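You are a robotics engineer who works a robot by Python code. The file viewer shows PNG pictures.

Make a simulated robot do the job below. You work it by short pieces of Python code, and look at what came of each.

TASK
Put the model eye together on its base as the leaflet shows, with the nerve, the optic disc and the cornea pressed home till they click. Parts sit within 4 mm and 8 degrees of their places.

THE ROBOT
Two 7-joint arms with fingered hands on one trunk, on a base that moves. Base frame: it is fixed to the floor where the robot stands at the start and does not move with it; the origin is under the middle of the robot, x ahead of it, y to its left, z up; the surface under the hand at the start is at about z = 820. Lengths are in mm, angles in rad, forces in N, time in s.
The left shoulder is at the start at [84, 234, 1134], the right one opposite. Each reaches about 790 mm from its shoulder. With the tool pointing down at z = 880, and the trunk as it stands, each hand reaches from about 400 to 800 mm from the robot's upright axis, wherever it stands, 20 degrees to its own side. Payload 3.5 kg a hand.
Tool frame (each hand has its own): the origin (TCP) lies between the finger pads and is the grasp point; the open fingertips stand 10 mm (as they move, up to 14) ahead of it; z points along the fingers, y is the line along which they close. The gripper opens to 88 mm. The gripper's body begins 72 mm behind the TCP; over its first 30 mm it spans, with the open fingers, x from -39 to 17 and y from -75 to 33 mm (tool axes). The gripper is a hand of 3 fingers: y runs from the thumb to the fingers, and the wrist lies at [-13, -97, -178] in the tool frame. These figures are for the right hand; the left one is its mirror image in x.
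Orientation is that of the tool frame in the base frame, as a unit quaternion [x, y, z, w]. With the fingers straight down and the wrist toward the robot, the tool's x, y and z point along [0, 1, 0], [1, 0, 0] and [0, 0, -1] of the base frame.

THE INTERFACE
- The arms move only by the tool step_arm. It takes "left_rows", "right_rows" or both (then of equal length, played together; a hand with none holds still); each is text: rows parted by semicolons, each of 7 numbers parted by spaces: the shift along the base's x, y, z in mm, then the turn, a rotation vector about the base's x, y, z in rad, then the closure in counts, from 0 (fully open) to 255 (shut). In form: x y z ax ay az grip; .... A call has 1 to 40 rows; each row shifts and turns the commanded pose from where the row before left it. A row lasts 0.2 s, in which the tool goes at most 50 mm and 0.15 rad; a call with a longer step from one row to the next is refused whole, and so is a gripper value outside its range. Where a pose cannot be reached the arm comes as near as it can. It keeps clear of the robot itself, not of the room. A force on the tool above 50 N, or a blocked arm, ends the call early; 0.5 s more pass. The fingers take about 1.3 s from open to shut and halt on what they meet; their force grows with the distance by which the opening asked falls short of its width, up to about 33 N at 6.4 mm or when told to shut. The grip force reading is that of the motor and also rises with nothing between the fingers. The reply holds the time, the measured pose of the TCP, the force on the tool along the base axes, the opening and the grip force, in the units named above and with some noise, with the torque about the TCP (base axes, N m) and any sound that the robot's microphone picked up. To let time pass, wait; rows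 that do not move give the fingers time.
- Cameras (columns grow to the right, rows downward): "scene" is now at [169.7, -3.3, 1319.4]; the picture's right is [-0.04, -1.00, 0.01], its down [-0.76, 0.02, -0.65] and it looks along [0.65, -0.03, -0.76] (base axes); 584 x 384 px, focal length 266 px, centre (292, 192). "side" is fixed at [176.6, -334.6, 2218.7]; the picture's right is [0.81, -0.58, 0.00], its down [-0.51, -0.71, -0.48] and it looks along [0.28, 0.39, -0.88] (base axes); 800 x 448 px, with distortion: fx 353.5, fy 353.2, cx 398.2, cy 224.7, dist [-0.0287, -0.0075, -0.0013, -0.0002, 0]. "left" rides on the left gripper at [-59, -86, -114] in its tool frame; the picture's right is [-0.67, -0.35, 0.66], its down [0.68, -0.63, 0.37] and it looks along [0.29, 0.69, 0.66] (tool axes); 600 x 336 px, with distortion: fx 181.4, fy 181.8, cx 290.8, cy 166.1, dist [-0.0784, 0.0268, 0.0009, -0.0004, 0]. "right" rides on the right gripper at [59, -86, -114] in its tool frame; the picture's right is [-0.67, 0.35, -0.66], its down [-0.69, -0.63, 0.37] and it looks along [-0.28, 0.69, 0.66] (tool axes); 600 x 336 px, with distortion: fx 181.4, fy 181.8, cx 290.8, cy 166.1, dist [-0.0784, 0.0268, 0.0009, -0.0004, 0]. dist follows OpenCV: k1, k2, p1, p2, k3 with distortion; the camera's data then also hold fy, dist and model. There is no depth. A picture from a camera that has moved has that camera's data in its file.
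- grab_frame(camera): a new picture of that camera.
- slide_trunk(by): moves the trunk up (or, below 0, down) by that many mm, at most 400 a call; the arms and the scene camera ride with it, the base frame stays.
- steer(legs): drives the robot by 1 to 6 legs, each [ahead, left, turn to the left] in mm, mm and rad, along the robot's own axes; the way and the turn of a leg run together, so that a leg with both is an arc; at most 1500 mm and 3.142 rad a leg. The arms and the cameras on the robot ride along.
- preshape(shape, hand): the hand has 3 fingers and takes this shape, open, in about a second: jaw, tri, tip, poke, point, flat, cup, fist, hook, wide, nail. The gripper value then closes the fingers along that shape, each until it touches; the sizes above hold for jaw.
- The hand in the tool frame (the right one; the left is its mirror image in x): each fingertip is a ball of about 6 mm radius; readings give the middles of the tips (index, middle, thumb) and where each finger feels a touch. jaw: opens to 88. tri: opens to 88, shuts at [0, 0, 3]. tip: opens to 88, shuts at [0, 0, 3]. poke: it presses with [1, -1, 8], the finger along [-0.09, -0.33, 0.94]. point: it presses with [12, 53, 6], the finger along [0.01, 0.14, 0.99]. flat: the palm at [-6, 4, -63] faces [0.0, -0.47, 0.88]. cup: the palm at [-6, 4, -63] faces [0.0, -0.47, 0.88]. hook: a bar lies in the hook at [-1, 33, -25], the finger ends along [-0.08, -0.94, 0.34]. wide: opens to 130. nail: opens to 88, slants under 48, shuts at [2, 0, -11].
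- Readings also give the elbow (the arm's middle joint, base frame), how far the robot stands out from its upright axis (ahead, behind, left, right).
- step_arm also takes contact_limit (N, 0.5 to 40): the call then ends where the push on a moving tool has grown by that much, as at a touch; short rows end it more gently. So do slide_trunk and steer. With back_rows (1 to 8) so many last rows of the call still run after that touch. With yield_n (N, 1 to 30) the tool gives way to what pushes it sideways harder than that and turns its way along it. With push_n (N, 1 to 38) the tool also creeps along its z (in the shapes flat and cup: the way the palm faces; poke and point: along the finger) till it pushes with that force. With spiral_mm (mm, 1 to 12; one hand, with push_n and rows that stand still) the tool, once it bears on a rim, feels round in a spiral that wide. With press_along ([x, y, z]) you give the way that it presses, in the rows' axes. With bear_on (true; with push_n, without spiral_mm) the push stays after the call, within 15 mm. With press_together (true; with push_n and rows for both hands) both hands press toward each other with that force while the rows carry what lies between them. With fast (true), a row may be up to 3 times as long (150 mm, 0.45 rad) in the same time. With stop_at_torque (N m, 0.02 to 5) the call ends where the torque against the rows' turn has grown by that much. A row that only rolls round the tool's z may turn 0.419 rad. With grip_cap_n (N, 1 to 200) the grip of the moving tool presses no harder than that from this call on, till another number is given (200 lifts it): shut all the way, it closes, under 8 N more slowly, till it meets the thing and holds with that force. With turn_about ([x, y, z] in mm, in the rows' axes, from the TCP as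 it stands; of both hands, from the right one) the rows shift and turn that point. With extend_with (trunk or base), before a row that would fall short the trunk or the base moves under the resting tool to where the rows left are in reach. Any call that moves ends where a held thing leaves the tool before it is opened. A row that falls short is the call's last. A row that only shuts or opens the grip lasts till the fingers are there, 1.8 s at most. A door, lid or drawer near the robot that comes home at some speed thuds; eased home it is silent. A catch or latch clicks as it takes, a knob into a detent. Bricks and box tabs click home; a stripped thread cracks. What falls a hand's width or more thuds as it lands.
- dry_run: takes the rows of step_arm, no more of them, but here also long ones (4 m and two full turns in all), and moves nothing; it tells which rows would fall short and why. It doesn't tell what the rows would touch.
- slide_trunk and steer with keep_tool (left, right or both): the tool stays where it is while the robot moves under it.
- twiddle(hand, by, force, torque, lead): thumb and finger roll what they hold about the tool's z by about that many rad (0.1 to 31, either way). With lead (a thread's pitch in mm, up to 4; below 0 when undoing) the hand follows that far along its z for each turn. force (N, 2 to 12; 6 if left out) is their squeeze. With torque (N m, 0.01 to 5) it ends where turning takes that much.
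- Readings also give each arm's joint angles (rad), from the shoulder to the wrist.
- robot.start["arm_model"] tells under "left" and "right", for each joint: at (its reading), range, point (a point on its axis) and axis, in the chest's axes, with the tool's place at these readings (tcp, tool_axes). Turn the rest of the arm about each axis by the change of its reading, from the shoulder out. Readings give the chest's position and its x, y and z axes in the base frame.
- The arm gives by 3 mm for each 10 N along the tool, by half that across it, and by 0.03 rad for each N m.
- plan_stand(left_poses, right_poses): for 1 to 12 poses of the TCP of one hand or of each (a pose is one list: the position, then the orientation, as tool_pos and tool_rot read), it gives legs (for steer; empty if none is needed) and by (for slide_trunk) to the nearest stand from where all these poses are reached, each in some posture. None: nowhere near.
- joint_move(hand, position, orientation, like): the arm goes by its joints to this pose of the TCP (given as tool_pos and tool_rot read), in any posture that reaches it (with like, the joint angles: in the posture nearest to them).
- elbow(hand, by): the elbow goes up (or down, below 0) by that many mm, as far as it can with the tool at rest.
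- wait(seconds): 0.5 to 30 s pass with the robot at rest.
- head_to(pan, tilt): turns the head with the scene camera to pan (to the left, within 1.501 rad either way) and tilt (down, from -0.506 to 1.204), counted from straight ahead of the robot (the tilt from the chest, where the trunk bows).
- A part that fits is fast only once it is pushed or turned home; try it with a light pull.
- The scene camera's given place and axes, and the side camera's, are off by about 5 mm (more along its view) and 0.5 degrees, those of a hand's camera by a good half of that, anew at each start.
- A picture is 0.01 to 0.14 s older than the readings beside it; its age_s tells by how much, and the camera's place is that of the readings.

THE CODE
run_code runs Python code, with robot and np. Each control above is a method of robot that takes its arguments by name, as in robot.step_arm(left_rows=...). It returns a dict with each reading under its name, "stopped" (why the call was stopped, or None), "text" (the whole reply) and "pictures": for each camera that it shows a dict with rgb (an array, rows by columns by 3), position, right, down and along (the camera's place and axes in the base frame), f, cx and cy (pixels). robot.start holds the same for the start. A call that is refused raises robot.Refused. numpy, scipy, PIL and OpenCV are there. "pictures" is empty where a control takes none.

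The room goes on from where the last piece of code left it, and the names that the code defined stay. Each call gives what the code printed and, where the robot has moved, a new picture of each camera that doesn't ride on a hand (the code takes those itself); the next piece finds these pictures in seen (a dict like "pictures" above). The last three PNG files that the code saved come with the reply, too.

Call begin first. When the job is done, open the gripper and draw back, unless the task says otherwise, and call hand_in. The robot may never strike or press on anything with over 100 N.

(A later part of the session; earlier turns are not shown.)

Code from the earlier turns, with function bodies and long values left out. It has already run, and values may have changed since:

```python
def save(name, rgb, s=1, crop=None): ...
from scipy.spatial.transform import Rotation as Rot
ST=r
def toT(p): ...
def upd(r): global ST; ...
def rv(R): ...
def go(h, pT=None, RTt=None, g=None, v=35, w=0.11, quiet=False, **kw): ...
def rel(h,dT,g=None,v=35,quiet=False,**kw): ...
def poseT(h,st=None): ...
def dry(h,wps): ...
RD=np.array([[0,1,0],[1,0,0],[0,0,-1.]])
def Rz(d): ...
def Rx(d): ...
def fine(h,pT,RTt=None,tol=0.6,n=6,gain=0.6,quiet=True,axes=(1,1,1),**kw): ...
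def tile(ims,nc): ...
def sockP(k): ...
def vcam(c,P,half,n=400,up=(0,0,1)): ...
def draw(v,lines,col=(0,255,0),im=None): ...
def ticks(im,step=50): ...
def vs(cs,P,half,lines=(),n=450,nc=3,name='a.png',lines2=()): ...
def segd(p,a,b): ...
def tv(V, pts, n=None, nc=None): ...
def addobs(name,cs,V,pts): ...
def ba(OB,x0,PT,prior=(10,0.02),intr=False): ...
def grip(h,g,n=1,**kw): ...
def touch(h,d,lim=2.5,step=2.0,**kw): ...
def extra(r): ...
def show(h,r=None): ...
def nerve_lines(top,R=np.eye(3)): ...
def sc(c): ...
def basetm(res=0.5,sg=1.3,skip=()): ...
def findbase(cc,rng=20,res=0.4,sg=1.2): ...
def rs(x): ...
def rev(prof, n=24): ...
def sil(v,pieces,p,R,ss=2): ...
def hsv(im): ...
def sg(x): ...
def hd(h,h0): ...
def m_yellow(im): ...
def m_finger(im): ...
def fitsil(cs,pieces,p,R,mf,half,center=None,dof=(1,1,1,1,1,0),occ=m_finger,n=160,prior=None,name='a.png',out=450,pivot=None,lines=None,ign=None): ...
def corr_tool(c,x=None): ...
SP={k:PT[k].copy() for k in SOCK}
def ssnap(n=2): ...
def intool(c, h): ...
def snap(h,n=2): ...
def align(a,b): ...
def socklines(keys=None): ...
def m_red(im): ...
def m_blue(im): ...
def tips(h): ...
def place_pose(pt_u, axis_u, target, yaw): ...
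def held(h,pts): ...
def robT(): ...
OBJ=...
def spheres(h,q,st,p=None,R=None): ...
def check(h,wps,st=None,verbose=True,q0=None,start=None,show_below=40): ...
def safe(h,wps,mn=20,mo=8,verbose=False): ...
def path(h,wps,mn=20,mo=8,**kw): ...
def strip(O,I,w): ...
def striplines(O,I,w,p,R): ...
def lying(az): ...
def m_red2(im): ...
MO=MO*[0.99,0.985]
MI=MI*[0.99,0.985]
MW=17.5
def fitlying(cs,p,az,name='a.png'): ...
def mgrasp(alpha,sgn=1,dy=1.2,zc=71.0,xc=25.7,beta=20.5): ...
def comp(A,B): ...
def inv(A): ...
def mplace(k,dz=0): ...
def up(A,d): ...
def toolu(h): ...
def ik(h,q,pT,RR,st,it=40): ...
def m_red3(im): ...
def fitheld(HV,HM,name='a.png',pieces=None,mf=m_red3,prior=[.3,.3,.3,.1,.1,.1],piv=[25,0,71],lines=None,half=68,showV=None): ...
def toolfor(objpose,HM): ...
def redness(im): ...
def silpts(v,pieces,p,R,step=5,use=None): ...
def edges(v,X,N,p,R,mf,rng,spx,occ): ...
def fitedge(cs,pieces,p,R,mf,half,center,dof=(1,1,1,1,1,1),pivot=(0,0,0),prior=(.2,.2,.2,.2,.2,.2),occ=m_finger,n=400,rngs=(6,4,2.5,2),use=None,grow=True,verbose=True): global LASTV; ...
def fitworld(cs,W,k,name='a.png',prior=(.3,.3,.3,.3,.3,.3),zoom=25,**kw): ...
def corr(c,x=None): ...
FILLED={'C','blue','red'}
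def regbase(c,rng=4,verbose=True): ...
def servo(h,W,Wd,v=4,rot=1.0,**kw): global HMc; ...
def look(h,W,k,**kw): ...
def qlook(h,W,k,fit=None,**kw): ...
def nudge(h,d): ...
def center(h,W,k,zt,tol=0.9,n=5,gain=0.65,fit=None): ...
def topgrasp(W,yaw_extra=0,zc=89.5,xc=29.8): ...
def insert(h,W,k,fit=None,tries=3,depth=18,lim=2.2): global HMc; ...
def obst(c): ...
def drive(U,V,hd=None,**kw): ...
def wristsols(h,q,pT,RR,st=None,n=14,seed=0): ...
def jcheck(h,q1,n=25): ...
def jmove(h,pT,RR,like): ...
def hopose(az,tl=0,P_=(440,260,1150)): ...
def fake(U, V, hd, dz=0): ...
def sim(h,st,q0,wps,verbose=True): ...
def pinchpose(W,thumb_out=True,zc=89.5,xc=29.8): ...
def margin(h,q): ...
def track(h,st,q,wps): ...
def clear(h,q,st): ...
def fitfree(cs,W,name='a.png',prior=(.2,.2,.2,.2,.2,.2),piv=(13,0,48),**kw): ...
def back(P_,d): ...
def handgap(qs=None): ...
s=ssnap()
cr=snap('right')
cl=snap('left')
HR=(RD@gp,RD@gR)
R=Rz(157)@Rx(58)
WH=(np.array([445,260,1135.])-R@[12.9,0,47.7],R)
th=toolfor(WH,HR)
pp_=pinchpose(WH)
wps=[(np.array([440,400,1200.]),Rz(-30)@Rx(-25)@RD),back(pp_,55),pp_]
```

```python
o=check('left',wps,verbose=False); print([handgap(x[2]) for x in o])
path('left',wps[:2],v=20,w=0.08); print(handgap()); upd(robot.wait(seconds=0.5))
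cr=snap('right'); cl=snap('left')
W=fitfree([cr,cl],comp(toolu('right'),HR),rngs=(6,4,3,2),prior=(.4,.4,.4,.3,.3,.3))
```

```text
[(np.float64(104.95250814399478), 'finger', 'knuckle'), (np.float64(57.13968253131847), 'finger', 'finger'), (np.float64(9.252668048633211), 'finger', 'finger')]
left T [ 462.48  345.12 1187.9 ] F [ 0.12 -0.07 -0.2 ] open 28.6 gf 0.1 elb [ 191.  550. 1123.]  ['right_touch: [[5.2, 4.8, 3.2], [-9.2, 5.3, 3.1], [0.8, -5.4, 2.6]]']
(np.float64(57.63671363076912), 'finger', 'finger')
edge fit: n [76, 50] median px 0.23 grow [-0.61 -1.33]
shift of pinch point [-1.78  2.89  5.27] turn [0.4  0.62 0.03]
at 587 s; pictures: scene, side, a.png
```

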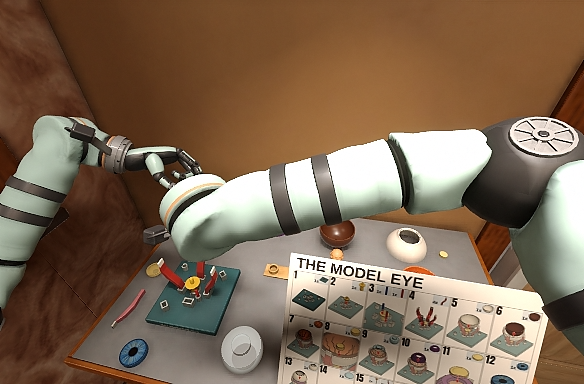

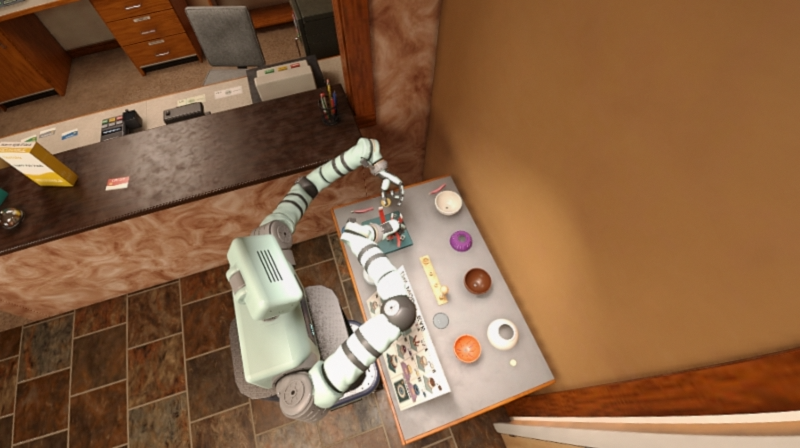

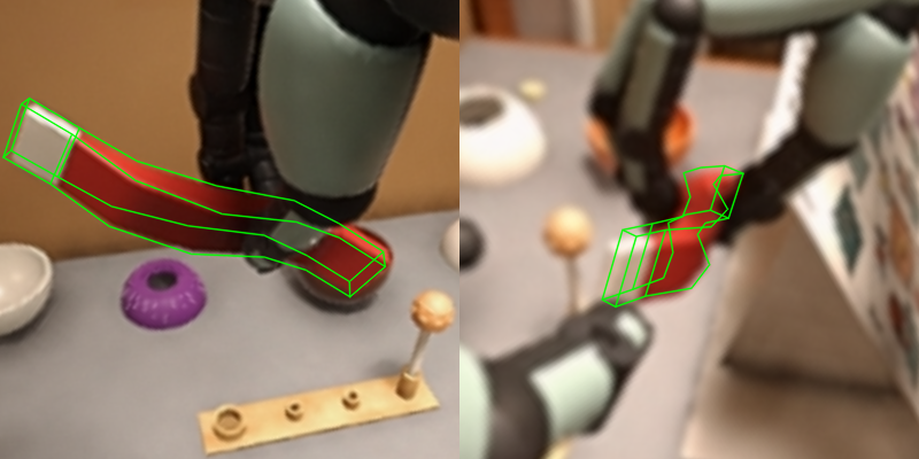

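```python
W=(W[0]+[0,0,-1.2],W[1]); pp_=pinchpose(W,xc=30,zc=91)
go('left',*back(pp_,25),v=10,quiet=True); go('left',*pp_,v=5,contact_limit=2.5); fine('left',*pp_,n=2,tol=1.2)
cr=snap('right'); cl=snap('left'); print(handgap())
V=vs([cl,cr],pp_[0],35,striplines(MO,MI,MW,*W),n=500,lines2=[np.array(tips('left'))[[0,2]]])
```

```text
left T [ 444.22  305.86 1160.3 ] F [ 0.78  0.54 -0.4 ] open 28.6 gf 0.2 elb [ 173.  540. 1093.]  ['right_touch: [[5.3, 5.5, 3.3], [-8.7, 4.5, 3.2], [-0.1, -4.9, 3.7]]']
(np.float64(12.345693114022446), 'finger', 'finger')
at 590 s; pictures: scene, side, a.png
```

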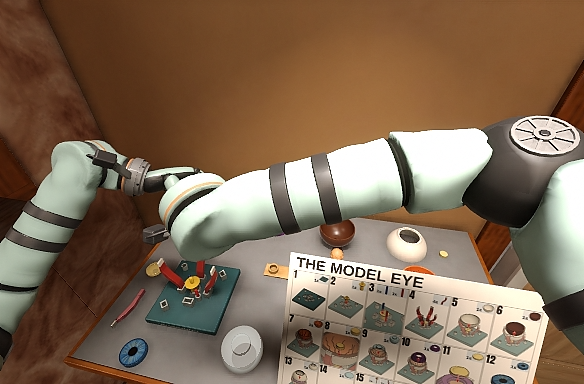

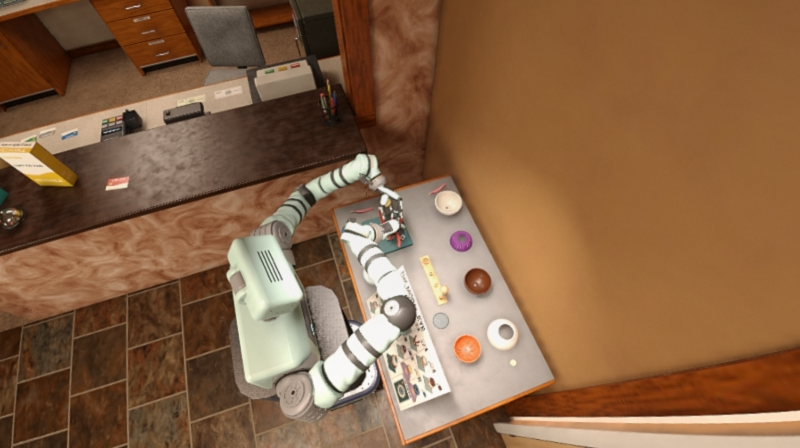

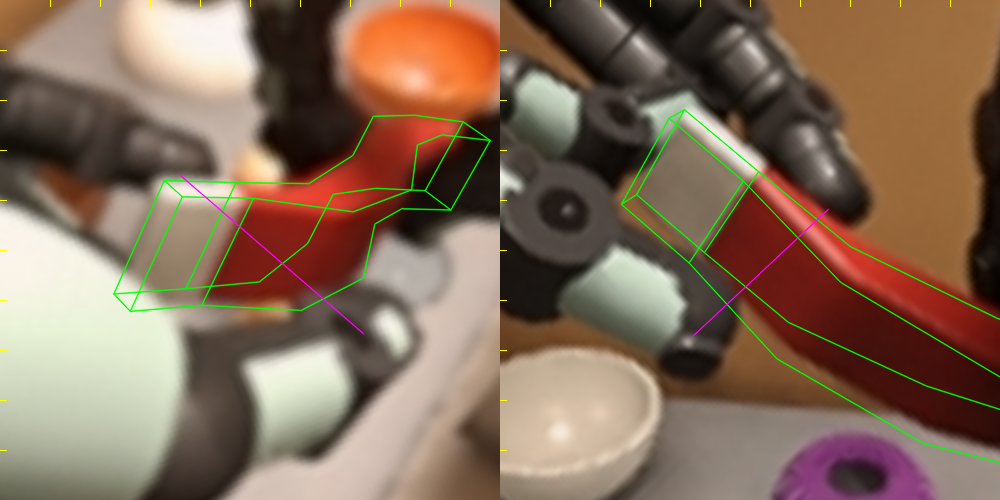

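```python
grip('left',255,grip_cap_n=7.5); show('left'); print(ST['left_fingertips'])
d=ST['left_fingertips'][0][1]-ST['left_fingertips'][2][1]
assert 11<d<20 and 'left_touch' in ST['text']
HMc=comp(inv(toolu('left')),W)
grip('right',160,n=2); p,R=poseT('right'); go('right',p-R[:,2]*45,R,v=8); print(handgap())
p,R=poseT('right')
path('right',[(p+[0,-70,30],R),(np.array([470,60,1260.]),Rz(50)@RD)])
s=ssnap(); cl=snap('left')
W=fitfree([s,cl],comp(toolu('left'),HMc),rngs=(8,5,3,2),piv=(30,0,90)); HMc=comp(inv(toolu('left')),W); print(ST['left_fingertips'])
tw=toolfor(mplace('S',38),HMc)
wps=[(np.array([410,400,1120.]),tw[1]),up(tw,80),tw]; check('left',wps); print(dry('left',wps)['text'][:100])
```

```text
left T [ 444.28  305.99 1160.3 ] F [ 1.37 -0.74  0.4 ] open 3.6 gf 7.4 elb [ 173.  540. 1093.]  ['left_mean force: [0.04, 0.0, -0.04]', 'left_touch: [[-2.1, 5.4, 2.8], -, [0.8, -1.3, 2.7]]', 'right_mean force: [-0.12, -0.01, -0.16]', 'right_touch: [[5.1, 5.5, 3.5], [-8.7, 5.0, 4.3], [0.0, -5.2, 3.0]]']
[[-2.2, 9.5, 2.9], [6.7, -3.6, -43.2], [0.0, -5.6, 2.0]]
right T [ 432.43  255.59 1180.  ] F [ 0.29 -0.64  0.  ] open 32.6 gf 0.1 elb [ 333.  -63. 1373.]  ['left_touch: [[-2.1, 5.4, 3.0], -, [-0.8, -1.3, 3.3]]']
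(np.float64(26.567150206138123), 'finger', 'finger')
right T [ 469.99   59.62 1258.7 ] F [ 0.24 -0.45 -0.1 ] open 32.6 gf 0.1 elb [ 330. -283. 1348.]  ['left_touch: [[-2.1, 5.6, 2.5], -, [-2.1, -1.0, 3.6]]']
edge fit: n [100, 44] median px 0.2 grow [-0.17 -0.18]
shift of pinch point [ 1.45 -0.76  0.26] turn [ 1.7  -0.74 -1.12]
[[-1.6, 7.7, 4.0], [7.0, -2.0, -48.9], [-2.0, -4.9, 2.8]]
[ 410.  400. 1120.] ik 0.000 {} elb [ 122.  602. 1209.] q [ 0.36  1.39 -0.01  2.35  1.68 -1.82  1.47]
[ 389.  416. 1052.] ik 0.000 {} elb [  76.  596. 1151.] q [ 0.05  1.24  0.09  2.4   1.43 -1.73  1.33]
[389. 416. 972.] ik 0.000 {} elb [  50.  570. 1092.] q [-0.05  1.04 -0.04  2.33  1.11 -1.59  1.17]
every row is in reach
left fingertips at the last pose, as now bent (base frame): [[499.0, 286.0, 96
at 599 s; pictures: scene, side, a.png
```

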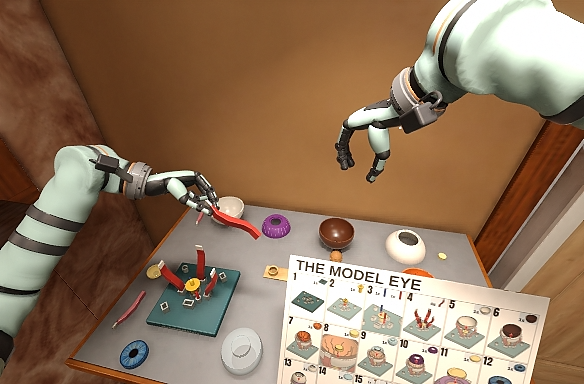

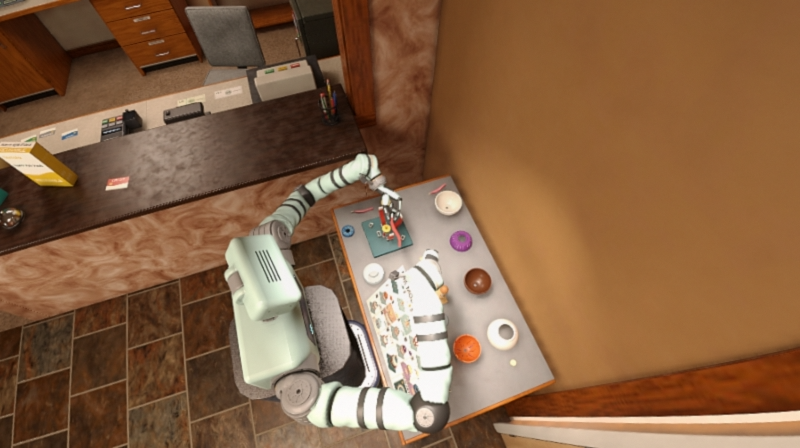

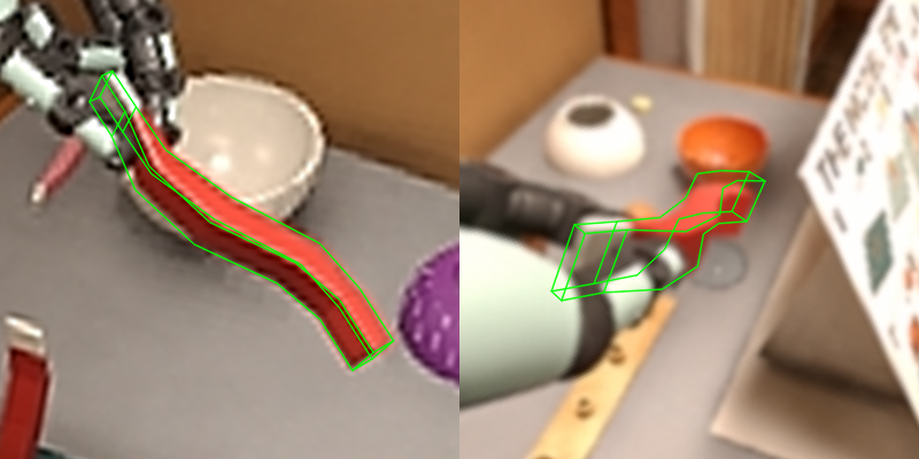

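```python
path('left',wps,v=18,w=0.07); fine('left',*tw,n=1,tol=1.5)
upd(robot.head_to(pan=0.1,tilt=0.7))
def fitS(cs,W,k,**kw): return fitworld(cs,W,k,prior=(.3,.3,1.0,.5,.5,.4),**kw)
c=regbase(snap('left')); s=regbase(ssnap()); W=fitS([c,s],comp(toolu('left'),HMc),'S',rngs=(6,4,2.5,2))
```

```text
left T [391.06 413.85 973.7 ] F [-0.33 -0.3  -0.4 ] open 2.5 gf 7.5 elb [  56.  569. 1090.]  ['left_touch: [[-1.8, 4.8, 2.6], -, [-0.4, -0.5, 2.6]]']
left base seen at [ 0.2 -0.6] [('oSW', (0.2, -0.6))]
scene base seen at [1.1 0.8] [('S', (0.8, 0.2)), ('gl', (1.4, 1.6)), ('oNE', (1.4, 0.6)), ('oSW', (0.8, 1.0))]
edge fit: n [43, 48] median px 0.19 grow [-0.31  0.02]
foot vs socket top (out,side,up) [-0.55 -1.81 18.59] turn [-2.01  0.49 -2.82] | vs predicted [-1.17 -2.11  0.08]
at 607 s; pictures: scene, side, a.png
```

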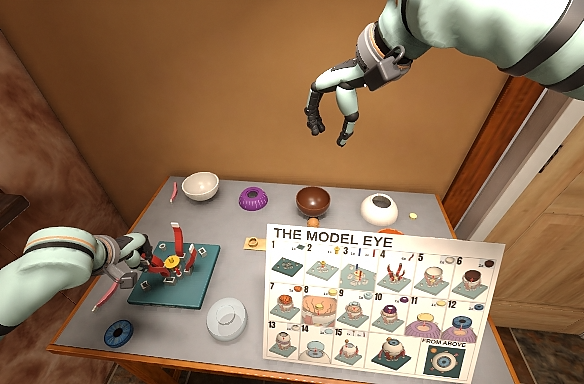

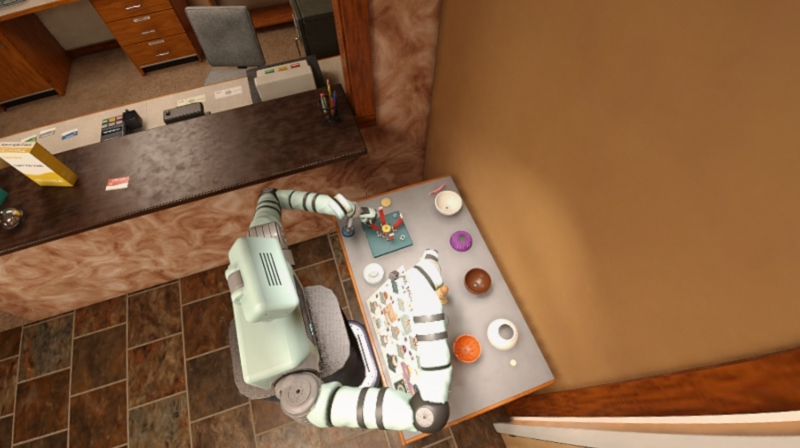

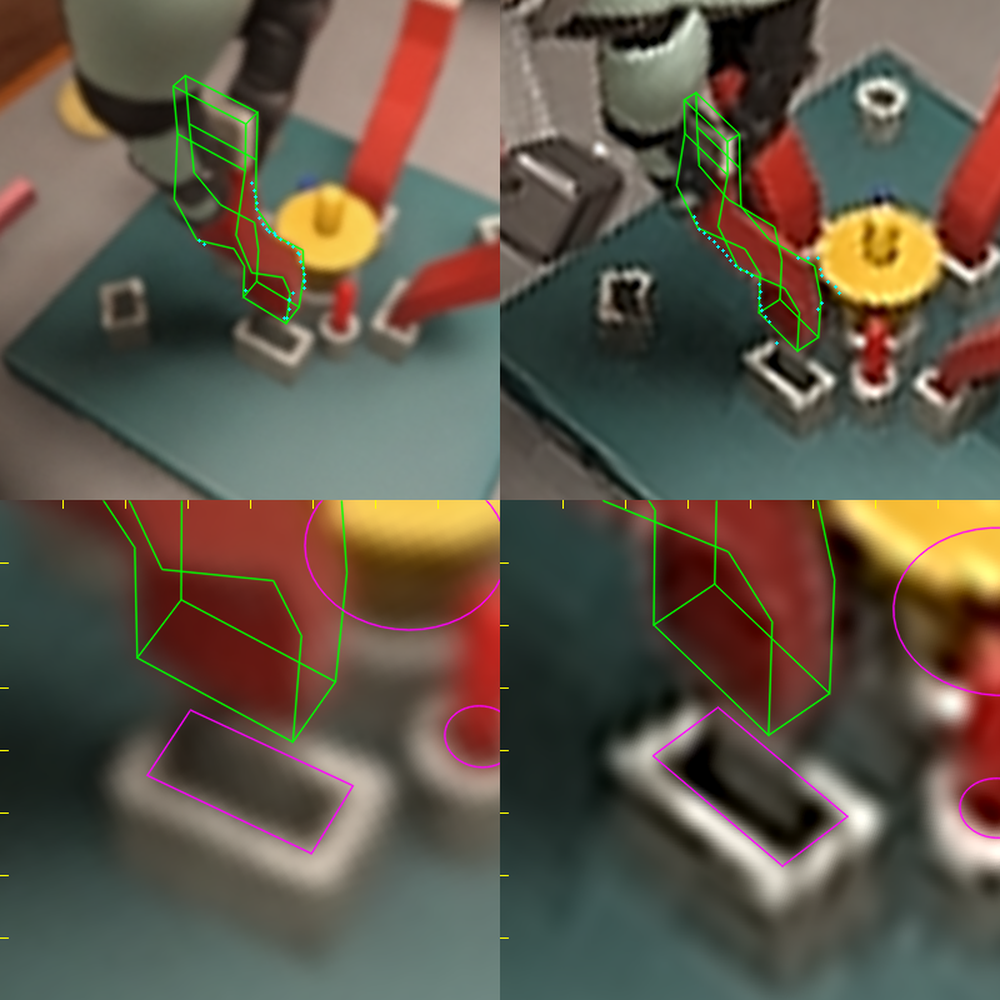

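```python
W=servo('left',W,mplace('S',27),rot=0.7)
W=qlook('left',W,'S',fitS); print(np.degrees(rv(mplace('S')[1].T@W[1])))
W,ok=insert('left',W,'S',fitS); print(ok)
if ok:
    grip('left',175,n=2); rel('left',[0,0,45],v=8); FILLED.add('S'); OBJ['mS']=[390,416,11,957]
    path('left',[(np.array([470,430,1060.]),RD)]); upd(robot.wait(seconds=0.5)); c=snap('left'); s=ssnap()
    L=sum([striplines(MO,MI,MW,*mplace(k,2)) for k in 'NESW'],[])
    vs([c,s],SP['C']+[0,0,45],95,L,n=650)
```

```text
left T [388.72 415.45 960.3 ] F [0.12 0.66 0.2 ] open 2.5 gf 7.7 elb [  44.  567. 1082.]  ['left_touch: [[-2.7, 4.9, 2.9], -, [-1.0, -1.0, 3.1]]']
  foot [-2.69 -1.31  5.41] tool [388.72 415.45 960.3 ] F [0.12 0.66 0.2 ]
[ 0.16 -2.05 -0.66]
  foot [0.64 1.28 2.51] tool [390.22 417.77 956.1 ] F [-0.06  0.92 -0.2 ]
  foot [-0.75 -0.83  1.96] tool [390.92 416.1  956.3 ] F [-0.04 -0.22  0.7 ]
  foot [1.39 1.41 2.36] tool [390.2  418.19 955.5 ] F [ 0.59 -0.24  0.5 ]
  foot [-7.07  5.12  0.99] tool [389.87 415.79 955.8 ] F [-0.54  0.05 -0.5 ]
  foot [-2.78  0.68  1.27] tool [393.04 412.45 955.  ] F [ 0.69 -0.21 -0.5 ]
  foot [-1.68 -0.95  1.02] tool [396.28 412.05 956.9 ] F [-0.14 -0.25 -0.5 ]
False
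at 613 s; pictures: scene, side, a.png
```

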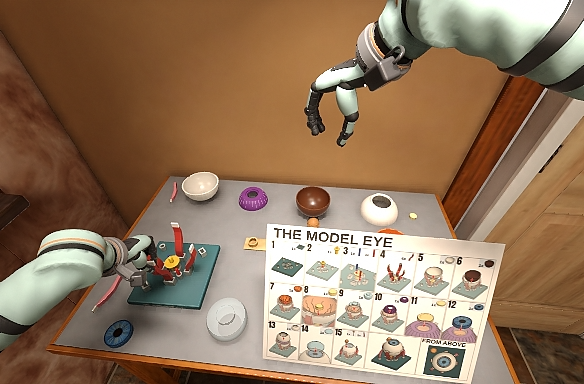

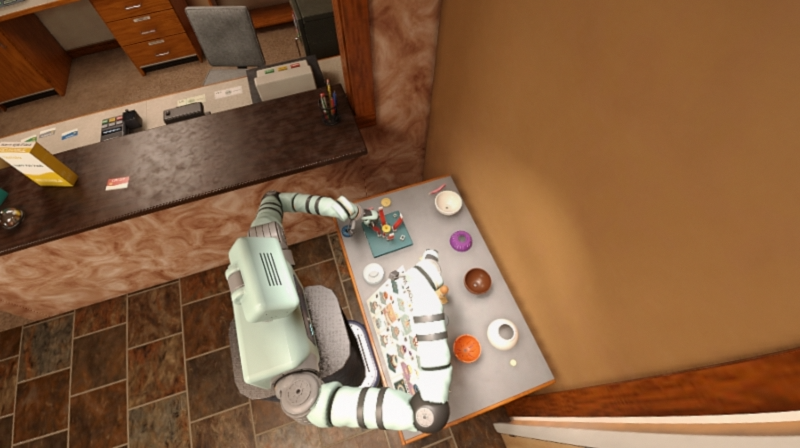

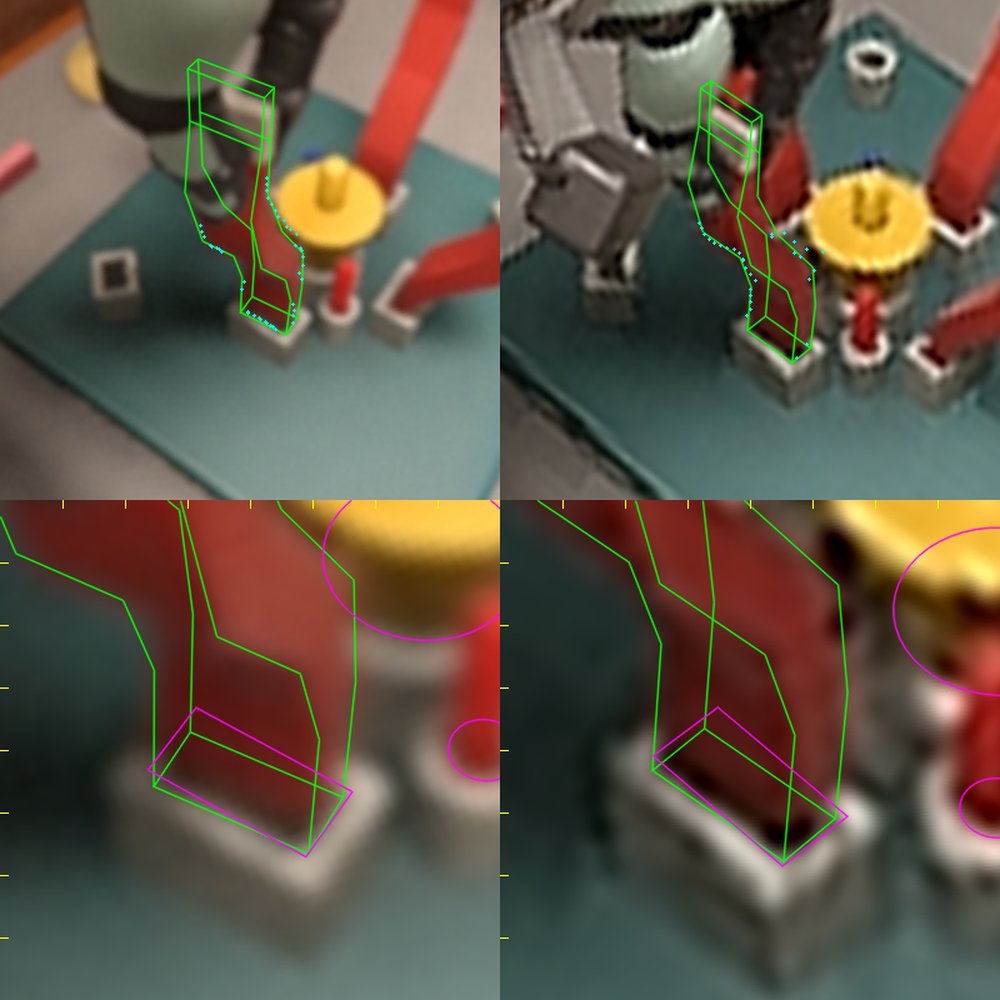

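```python
import inspect
print(poseT('left'))
```

```text
(array([396.28, 412.05, 956.9 ]), array([[-0.09,  1.  ,  0.01],
       [ 1.  ,  0.09,  0.01],
       [ 0.01,  0.01, -1.  ]]))
at 613 s; pictures: none, as the robot has not moved
```

```python
c=regbase(snap('left',3)); s=regbase(ssnap(3))
W0=comp(toolu('left'),HMc); print(W0[0]-SP['S'], np.degrees(rv(mplace('S')[1].T@W0[1])))
L=striplines(MO,MI,MW,*W0)
V=[vcam(corr(c_),SP['S']+[0,0,6],22,450) for c_ in (c,s)]+[vcam(corr(c_),SP['S']+[-15,0,50],70,450) for c_ in (c,s)]
save('a.png',tile([ticks(v['rgb'].copy()) for v in V]+[ticks(draw(v,socklines(),(255,0,255),draw(v,L,im=v['rgb'].copy()))) for v in V],4))
save('b.png',c['rgb'],2)
print(corr(c)['position'],corr(s)['position'])
```

```text
left base seen at [ 0.  -0.2] [('oSW', (0.0, -0.2))]
scene base seen at [1.4 0.6] [('gl', (1.4, 1.8)), ('oNE', (1.4, 0.6)), ('oSW', (0.4, 0.4))]
[ 7.9  -3.35  3.07] [-0.42  0.34 -0.78]
[ 314.48  345.23 1072.25] [ 115.42   74.79 1467.01]
at 613 s; pictures: a.png, b.png
```

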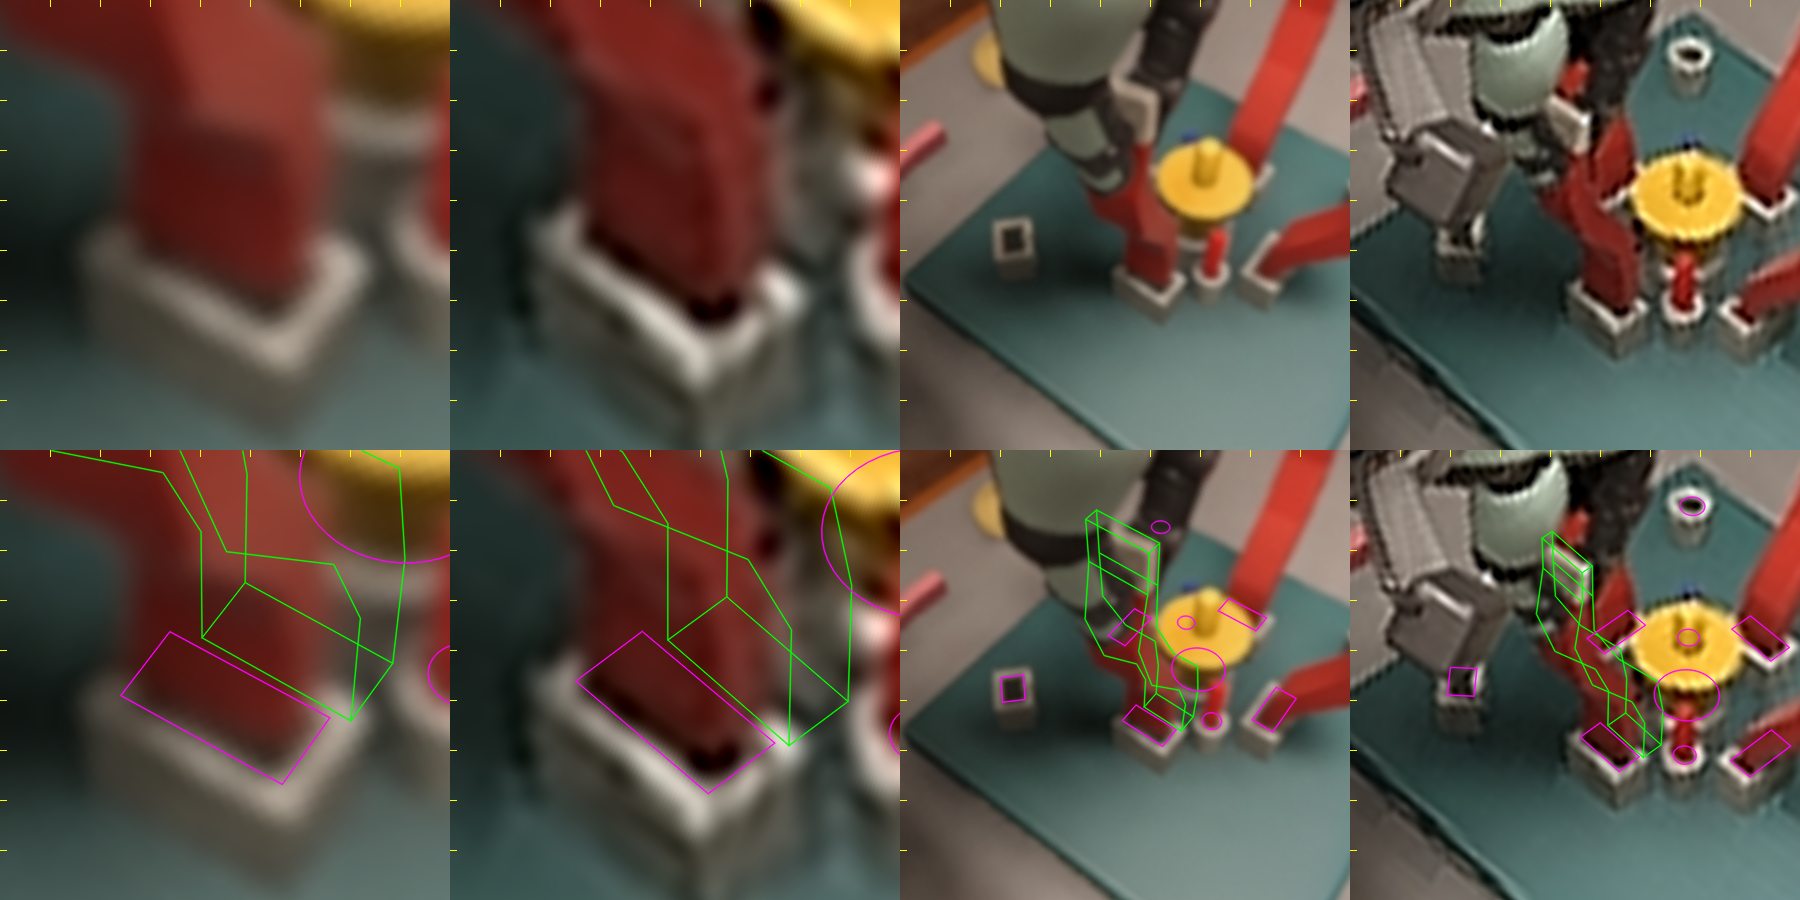

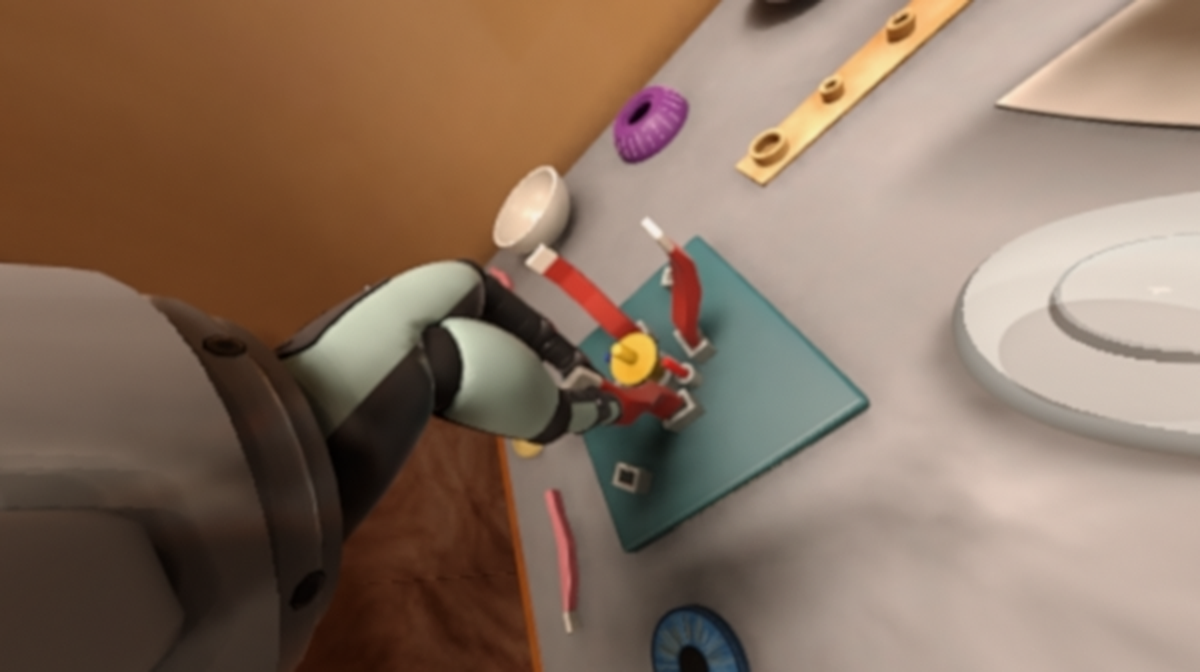

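```python
p,R=poseT('left')
r=go('left',[390.8,416.6,956.5],None,v=1.5)
upd(robot.wait(seconds=0.5)); print(poseT('left')[0],toT(ST['left_contact_force']))
def lookS():
    c=regbase(snap('left',3)); s=regbase(ssnap(3))
    W0=comp(toolu('left'),HMc); print(W0[0]-SP['S'], np.degrees(rv(mplace('S')[1].T@W0[1])))
    L=striplines(MO,MI,MW,*W0)
    V=[vcam(corr(c_),SP['S']+[0,0,6],22,450) for c_ in (c,s)]+[vcam(corr(c_),SP['S']+[-15,0,50],70,450) for c_ in (c,s)]
    save('a.png',tile([ticks(v['rgb'].copy()) for v in V]+[ticks(draw(v,socklines(),(255,0,255),draw(v,L,im=v['rgb'].copy()))) for v in V],4))
lookS()
```

```text
left T [389.58 416.75 956.1 ] F [ 0.21 -1.08 -0.7 ] open 0.5 gf 7.3 elb [  45.  565. 1084.]  ['left_touch: [[-0.7, 4.5, 3.3], -, [0.3, -0.5, 4.0]]']
[389.58 416.75 956.2 ] [-0.18  0.26  0.  ]
left base seen at [0.  0.6] [('oSW', (0.0, 0.6))]
scene base seen at [1.4 1. ] [('gl', (1.4, 1.6)), ('oNE', (1.4, 0.6)), ('oSW', (0.8, 1.0))]
[1.05 1.46 2.32] [-0.49  0.25 -0.78]
at 615 s; pictures: scene, side, a.png
```

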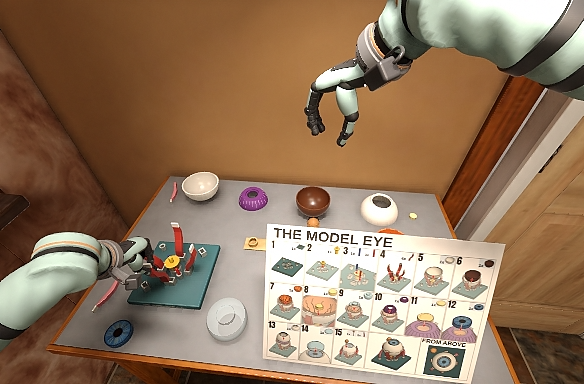

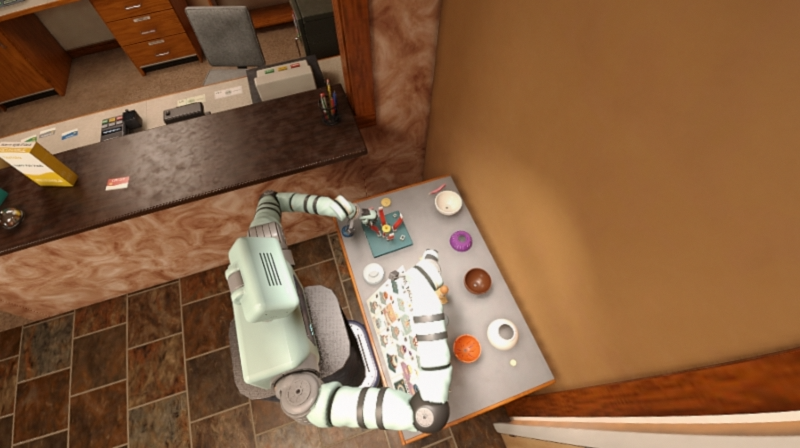

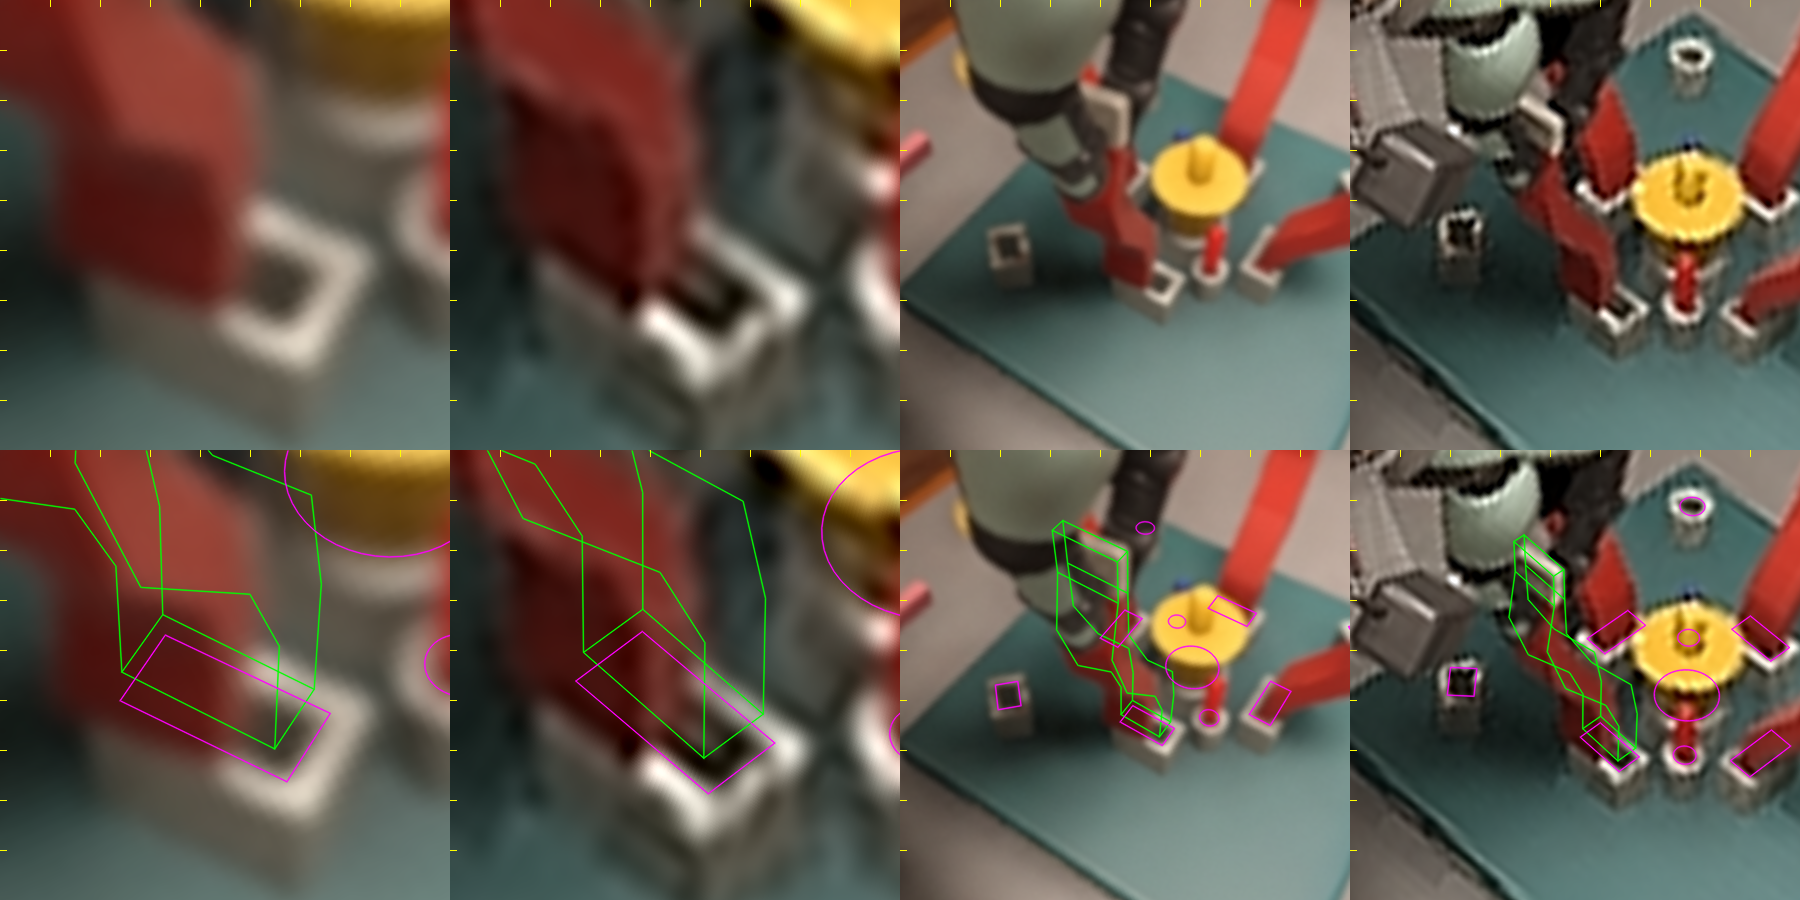

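```python
nudge('left',np.array([0,0,2.]))
upd(robot.wait(seconds=0.5))
W0=comp(toolu('left'),HMc)
# tilt about the pinch so the foot goes by (-6,+4)
piv=W0[0]+W0[1]@[30,0,90]
dR=Rot.from_rotvec([4/90,6/90,0]).as_matrix()
W=(piv+dR@(W0[0]-piv),dR@W0[1]); print(W[0]-SP['S'])
c=regbase(snap('left',3)); s=regbase(ssnap(3))
W=fitworld([c,s],W,'S')
print(W[0]-SP['S'], np.degrees(rv(W[1]@mplace('S')[1].T)))
```

```text
[-4.44  6.07  1.44]
left base seen at [-0.4  0. ] [('oSW', (-0.4, 0.0))]
scene base seen at [1.4 1.2] [('gl', (1.4, 1.8)), ('oNE', (1.4, 0.6)), ('oSW', (0.8, 1.2))]
edge fit: n [37, 58] median px 0.27 grow [-0.47 -0.07]
foot vs socket top (out,side,up) [ 4.38 -5.83  1.64] turn [-2.33 -3.4   3.63] | vs predicted [0.1  0.36 0.2 ]
[-4.54  5.71  1.64] [2.23 3.46 3.63]
at 616 s; pictures: scene, side, a.png
```

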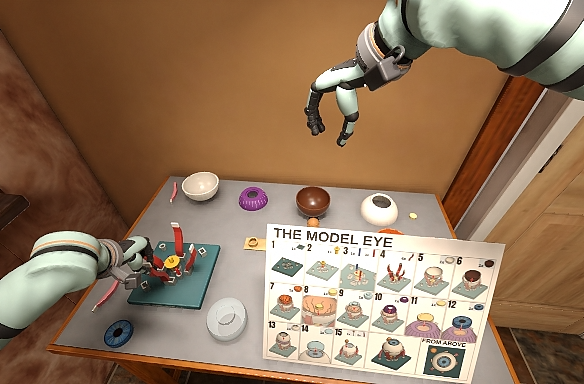

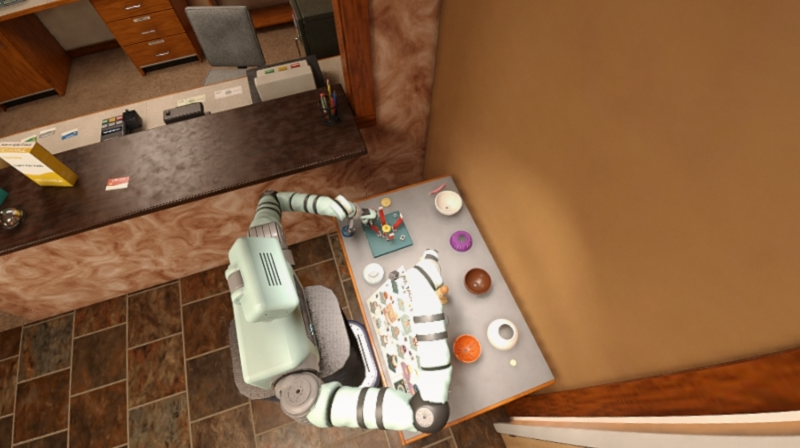

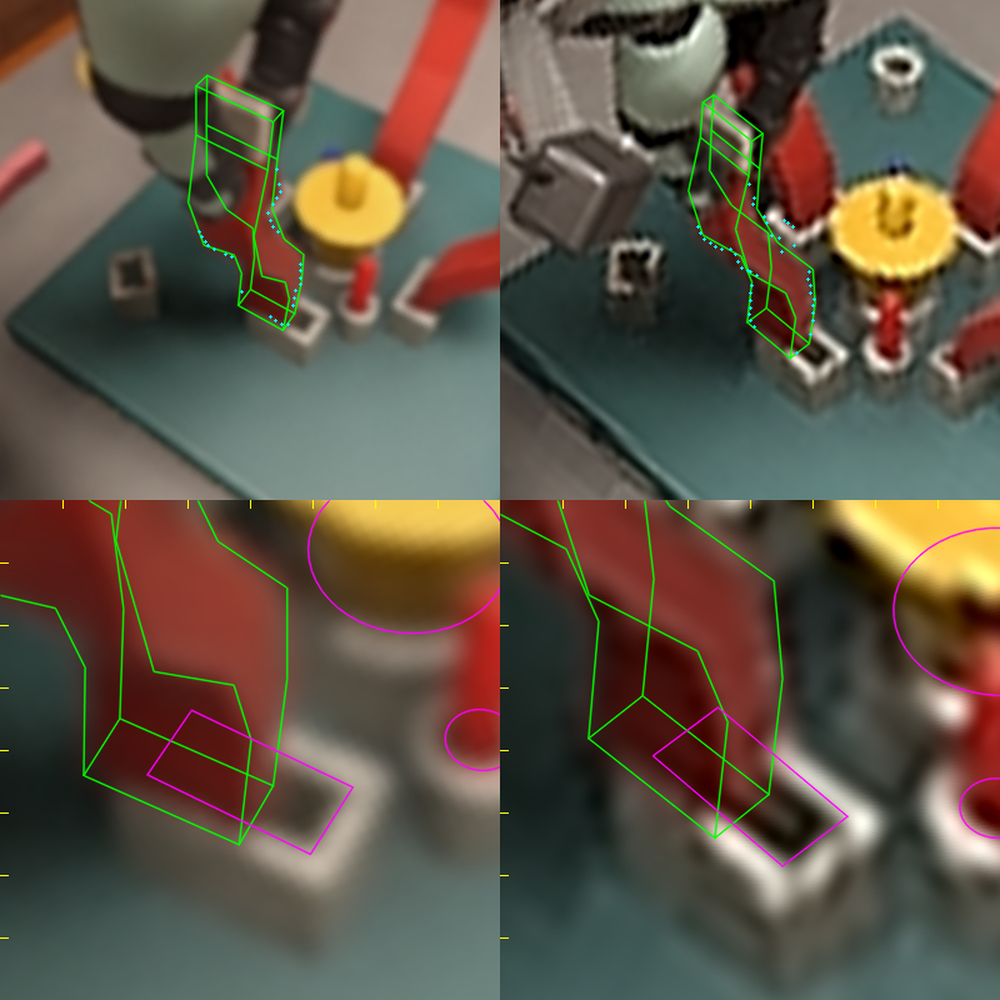

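```python
Wd=mplace('S',3.0)
print(Wd[0]-SP['S'])
W=servo('left',W,Wd,v=2)
upd(robot.wait(seconds=0.5))
W=qlook('left',W,'S'); print(np.degrees(rv(W[1]@mplace('S')[1].T)))
```

```text
[  0.    0.  -16.7]
left T [386.92 415.55 943.3 ] F [-3.42 -1.84  8.5 ] open 2.2 gf 7.5 elb [  26.  558. 1080.]  ['left_touch: [[1.8, 4.8, 6.4], [6.0, 3.6, -26.1], [0.6, -3.7, 2.4]]']
  foot [-0.67  4.08  0.09] tool [387.04 415.48 943.2 ] F [-4.19 -1.34  8.  ]
[  6.88  -1.18 -10.1 ]
at 619 s; pictures: scene, side, a.png
```

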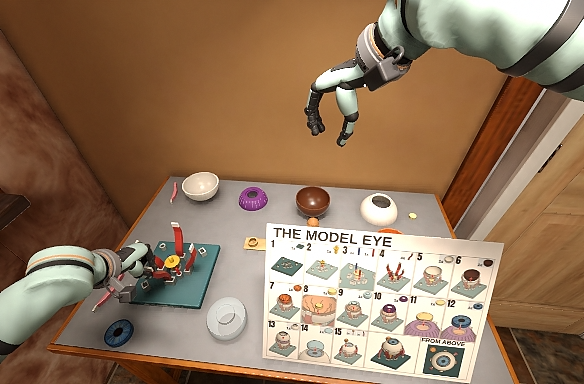

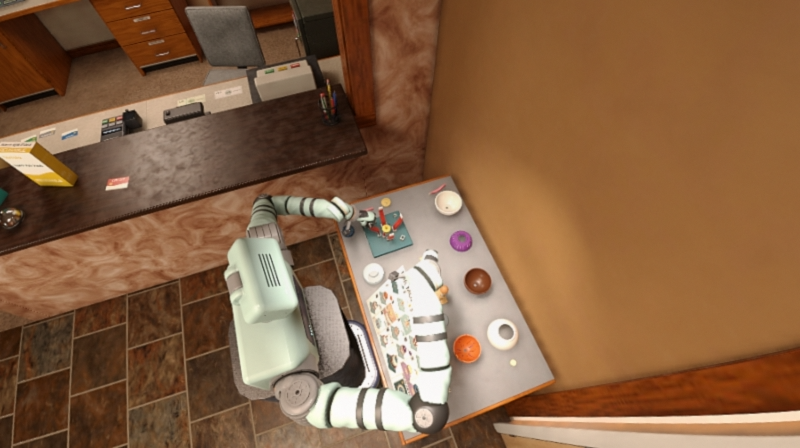

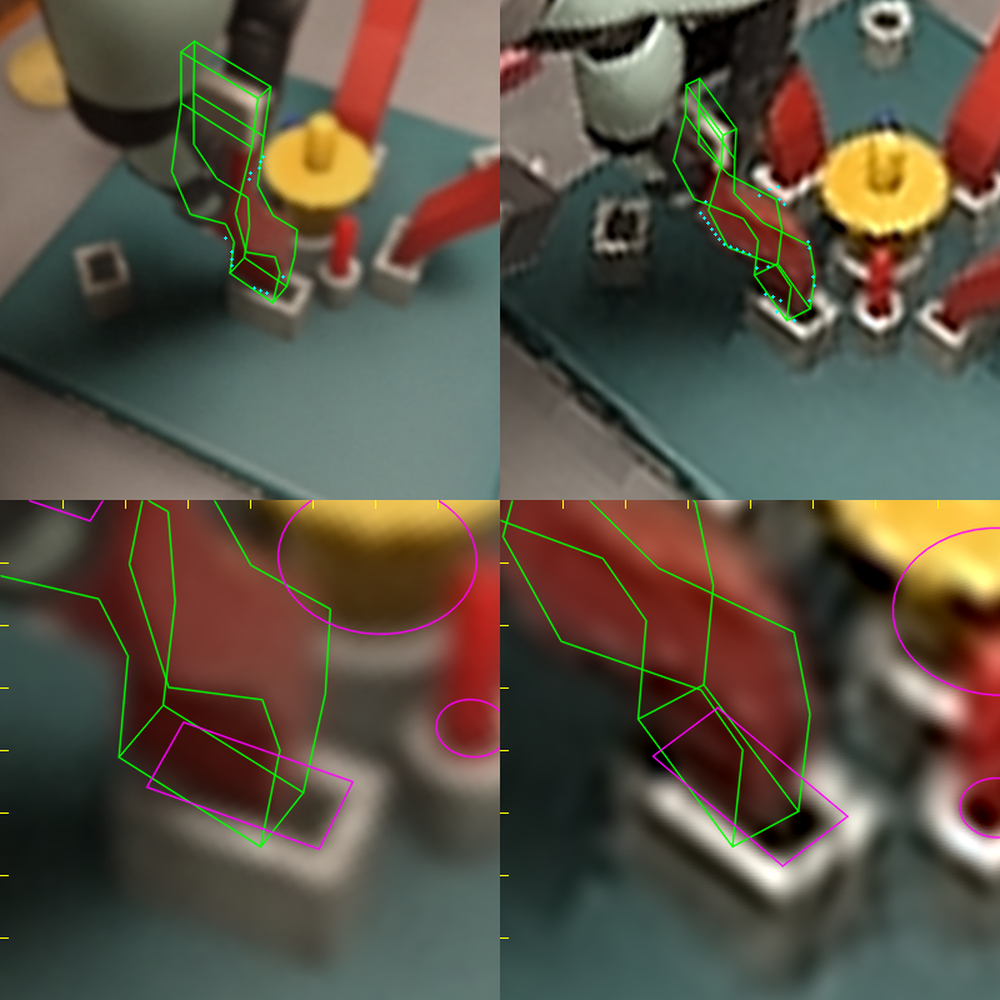

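```python
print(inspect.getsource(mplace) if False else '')
r=go('left',poseT('left')[0]+[1.5,0.5,8],None,v=1.5)
upd(robot.wait(seconds=0.5)); print(poseT('left')[0],toT(ST['left_contact_force']),ST['left_touch'])
c=regbase(snap('left',3)); s=regbase(ssnap(3))
W=(SP['S']+[0,3,6],Rot.from_rotvec(np.radians([4,-1,-3])).as_matrix()@mplace('S')[1])
W=fitworld([c,s],W,'S',prior=(.2,.2,.2,.2,.2,.2)); print(W[0]-SP['S'], np.degrees(rv(W[1]@mplace('S')[1].T)))
V=[vcam(corr(c_),SP['S']+[-15,0,50],70,600) for c_ in (c,s)]
save('b.png',tile([ticks(v['rgb'].copy()) for v in V],2))
```

```text
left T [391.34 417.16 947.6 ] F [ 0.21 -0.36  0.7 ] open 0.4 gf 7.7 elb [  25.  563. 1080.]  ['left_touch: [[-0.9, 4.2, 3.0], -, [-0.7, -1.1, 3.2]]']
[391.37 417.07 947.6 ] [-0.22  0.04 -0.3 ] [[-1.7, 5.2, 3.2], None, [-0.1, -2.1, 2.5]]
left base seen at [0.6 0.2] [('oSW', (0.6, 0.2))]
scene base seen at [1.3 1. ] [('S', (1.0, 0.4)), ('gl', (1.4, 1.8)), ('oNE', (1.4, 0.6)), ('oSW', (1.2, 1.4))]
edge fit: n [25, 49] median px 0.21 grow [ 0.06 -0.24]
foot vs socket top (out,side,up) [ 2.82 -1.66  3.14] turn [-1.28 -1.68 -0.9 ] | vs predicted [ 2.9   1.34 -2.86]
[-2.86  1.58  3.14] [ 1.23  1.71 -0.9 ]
at 621 s; pictures: scene, side, a.png, b.png
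```

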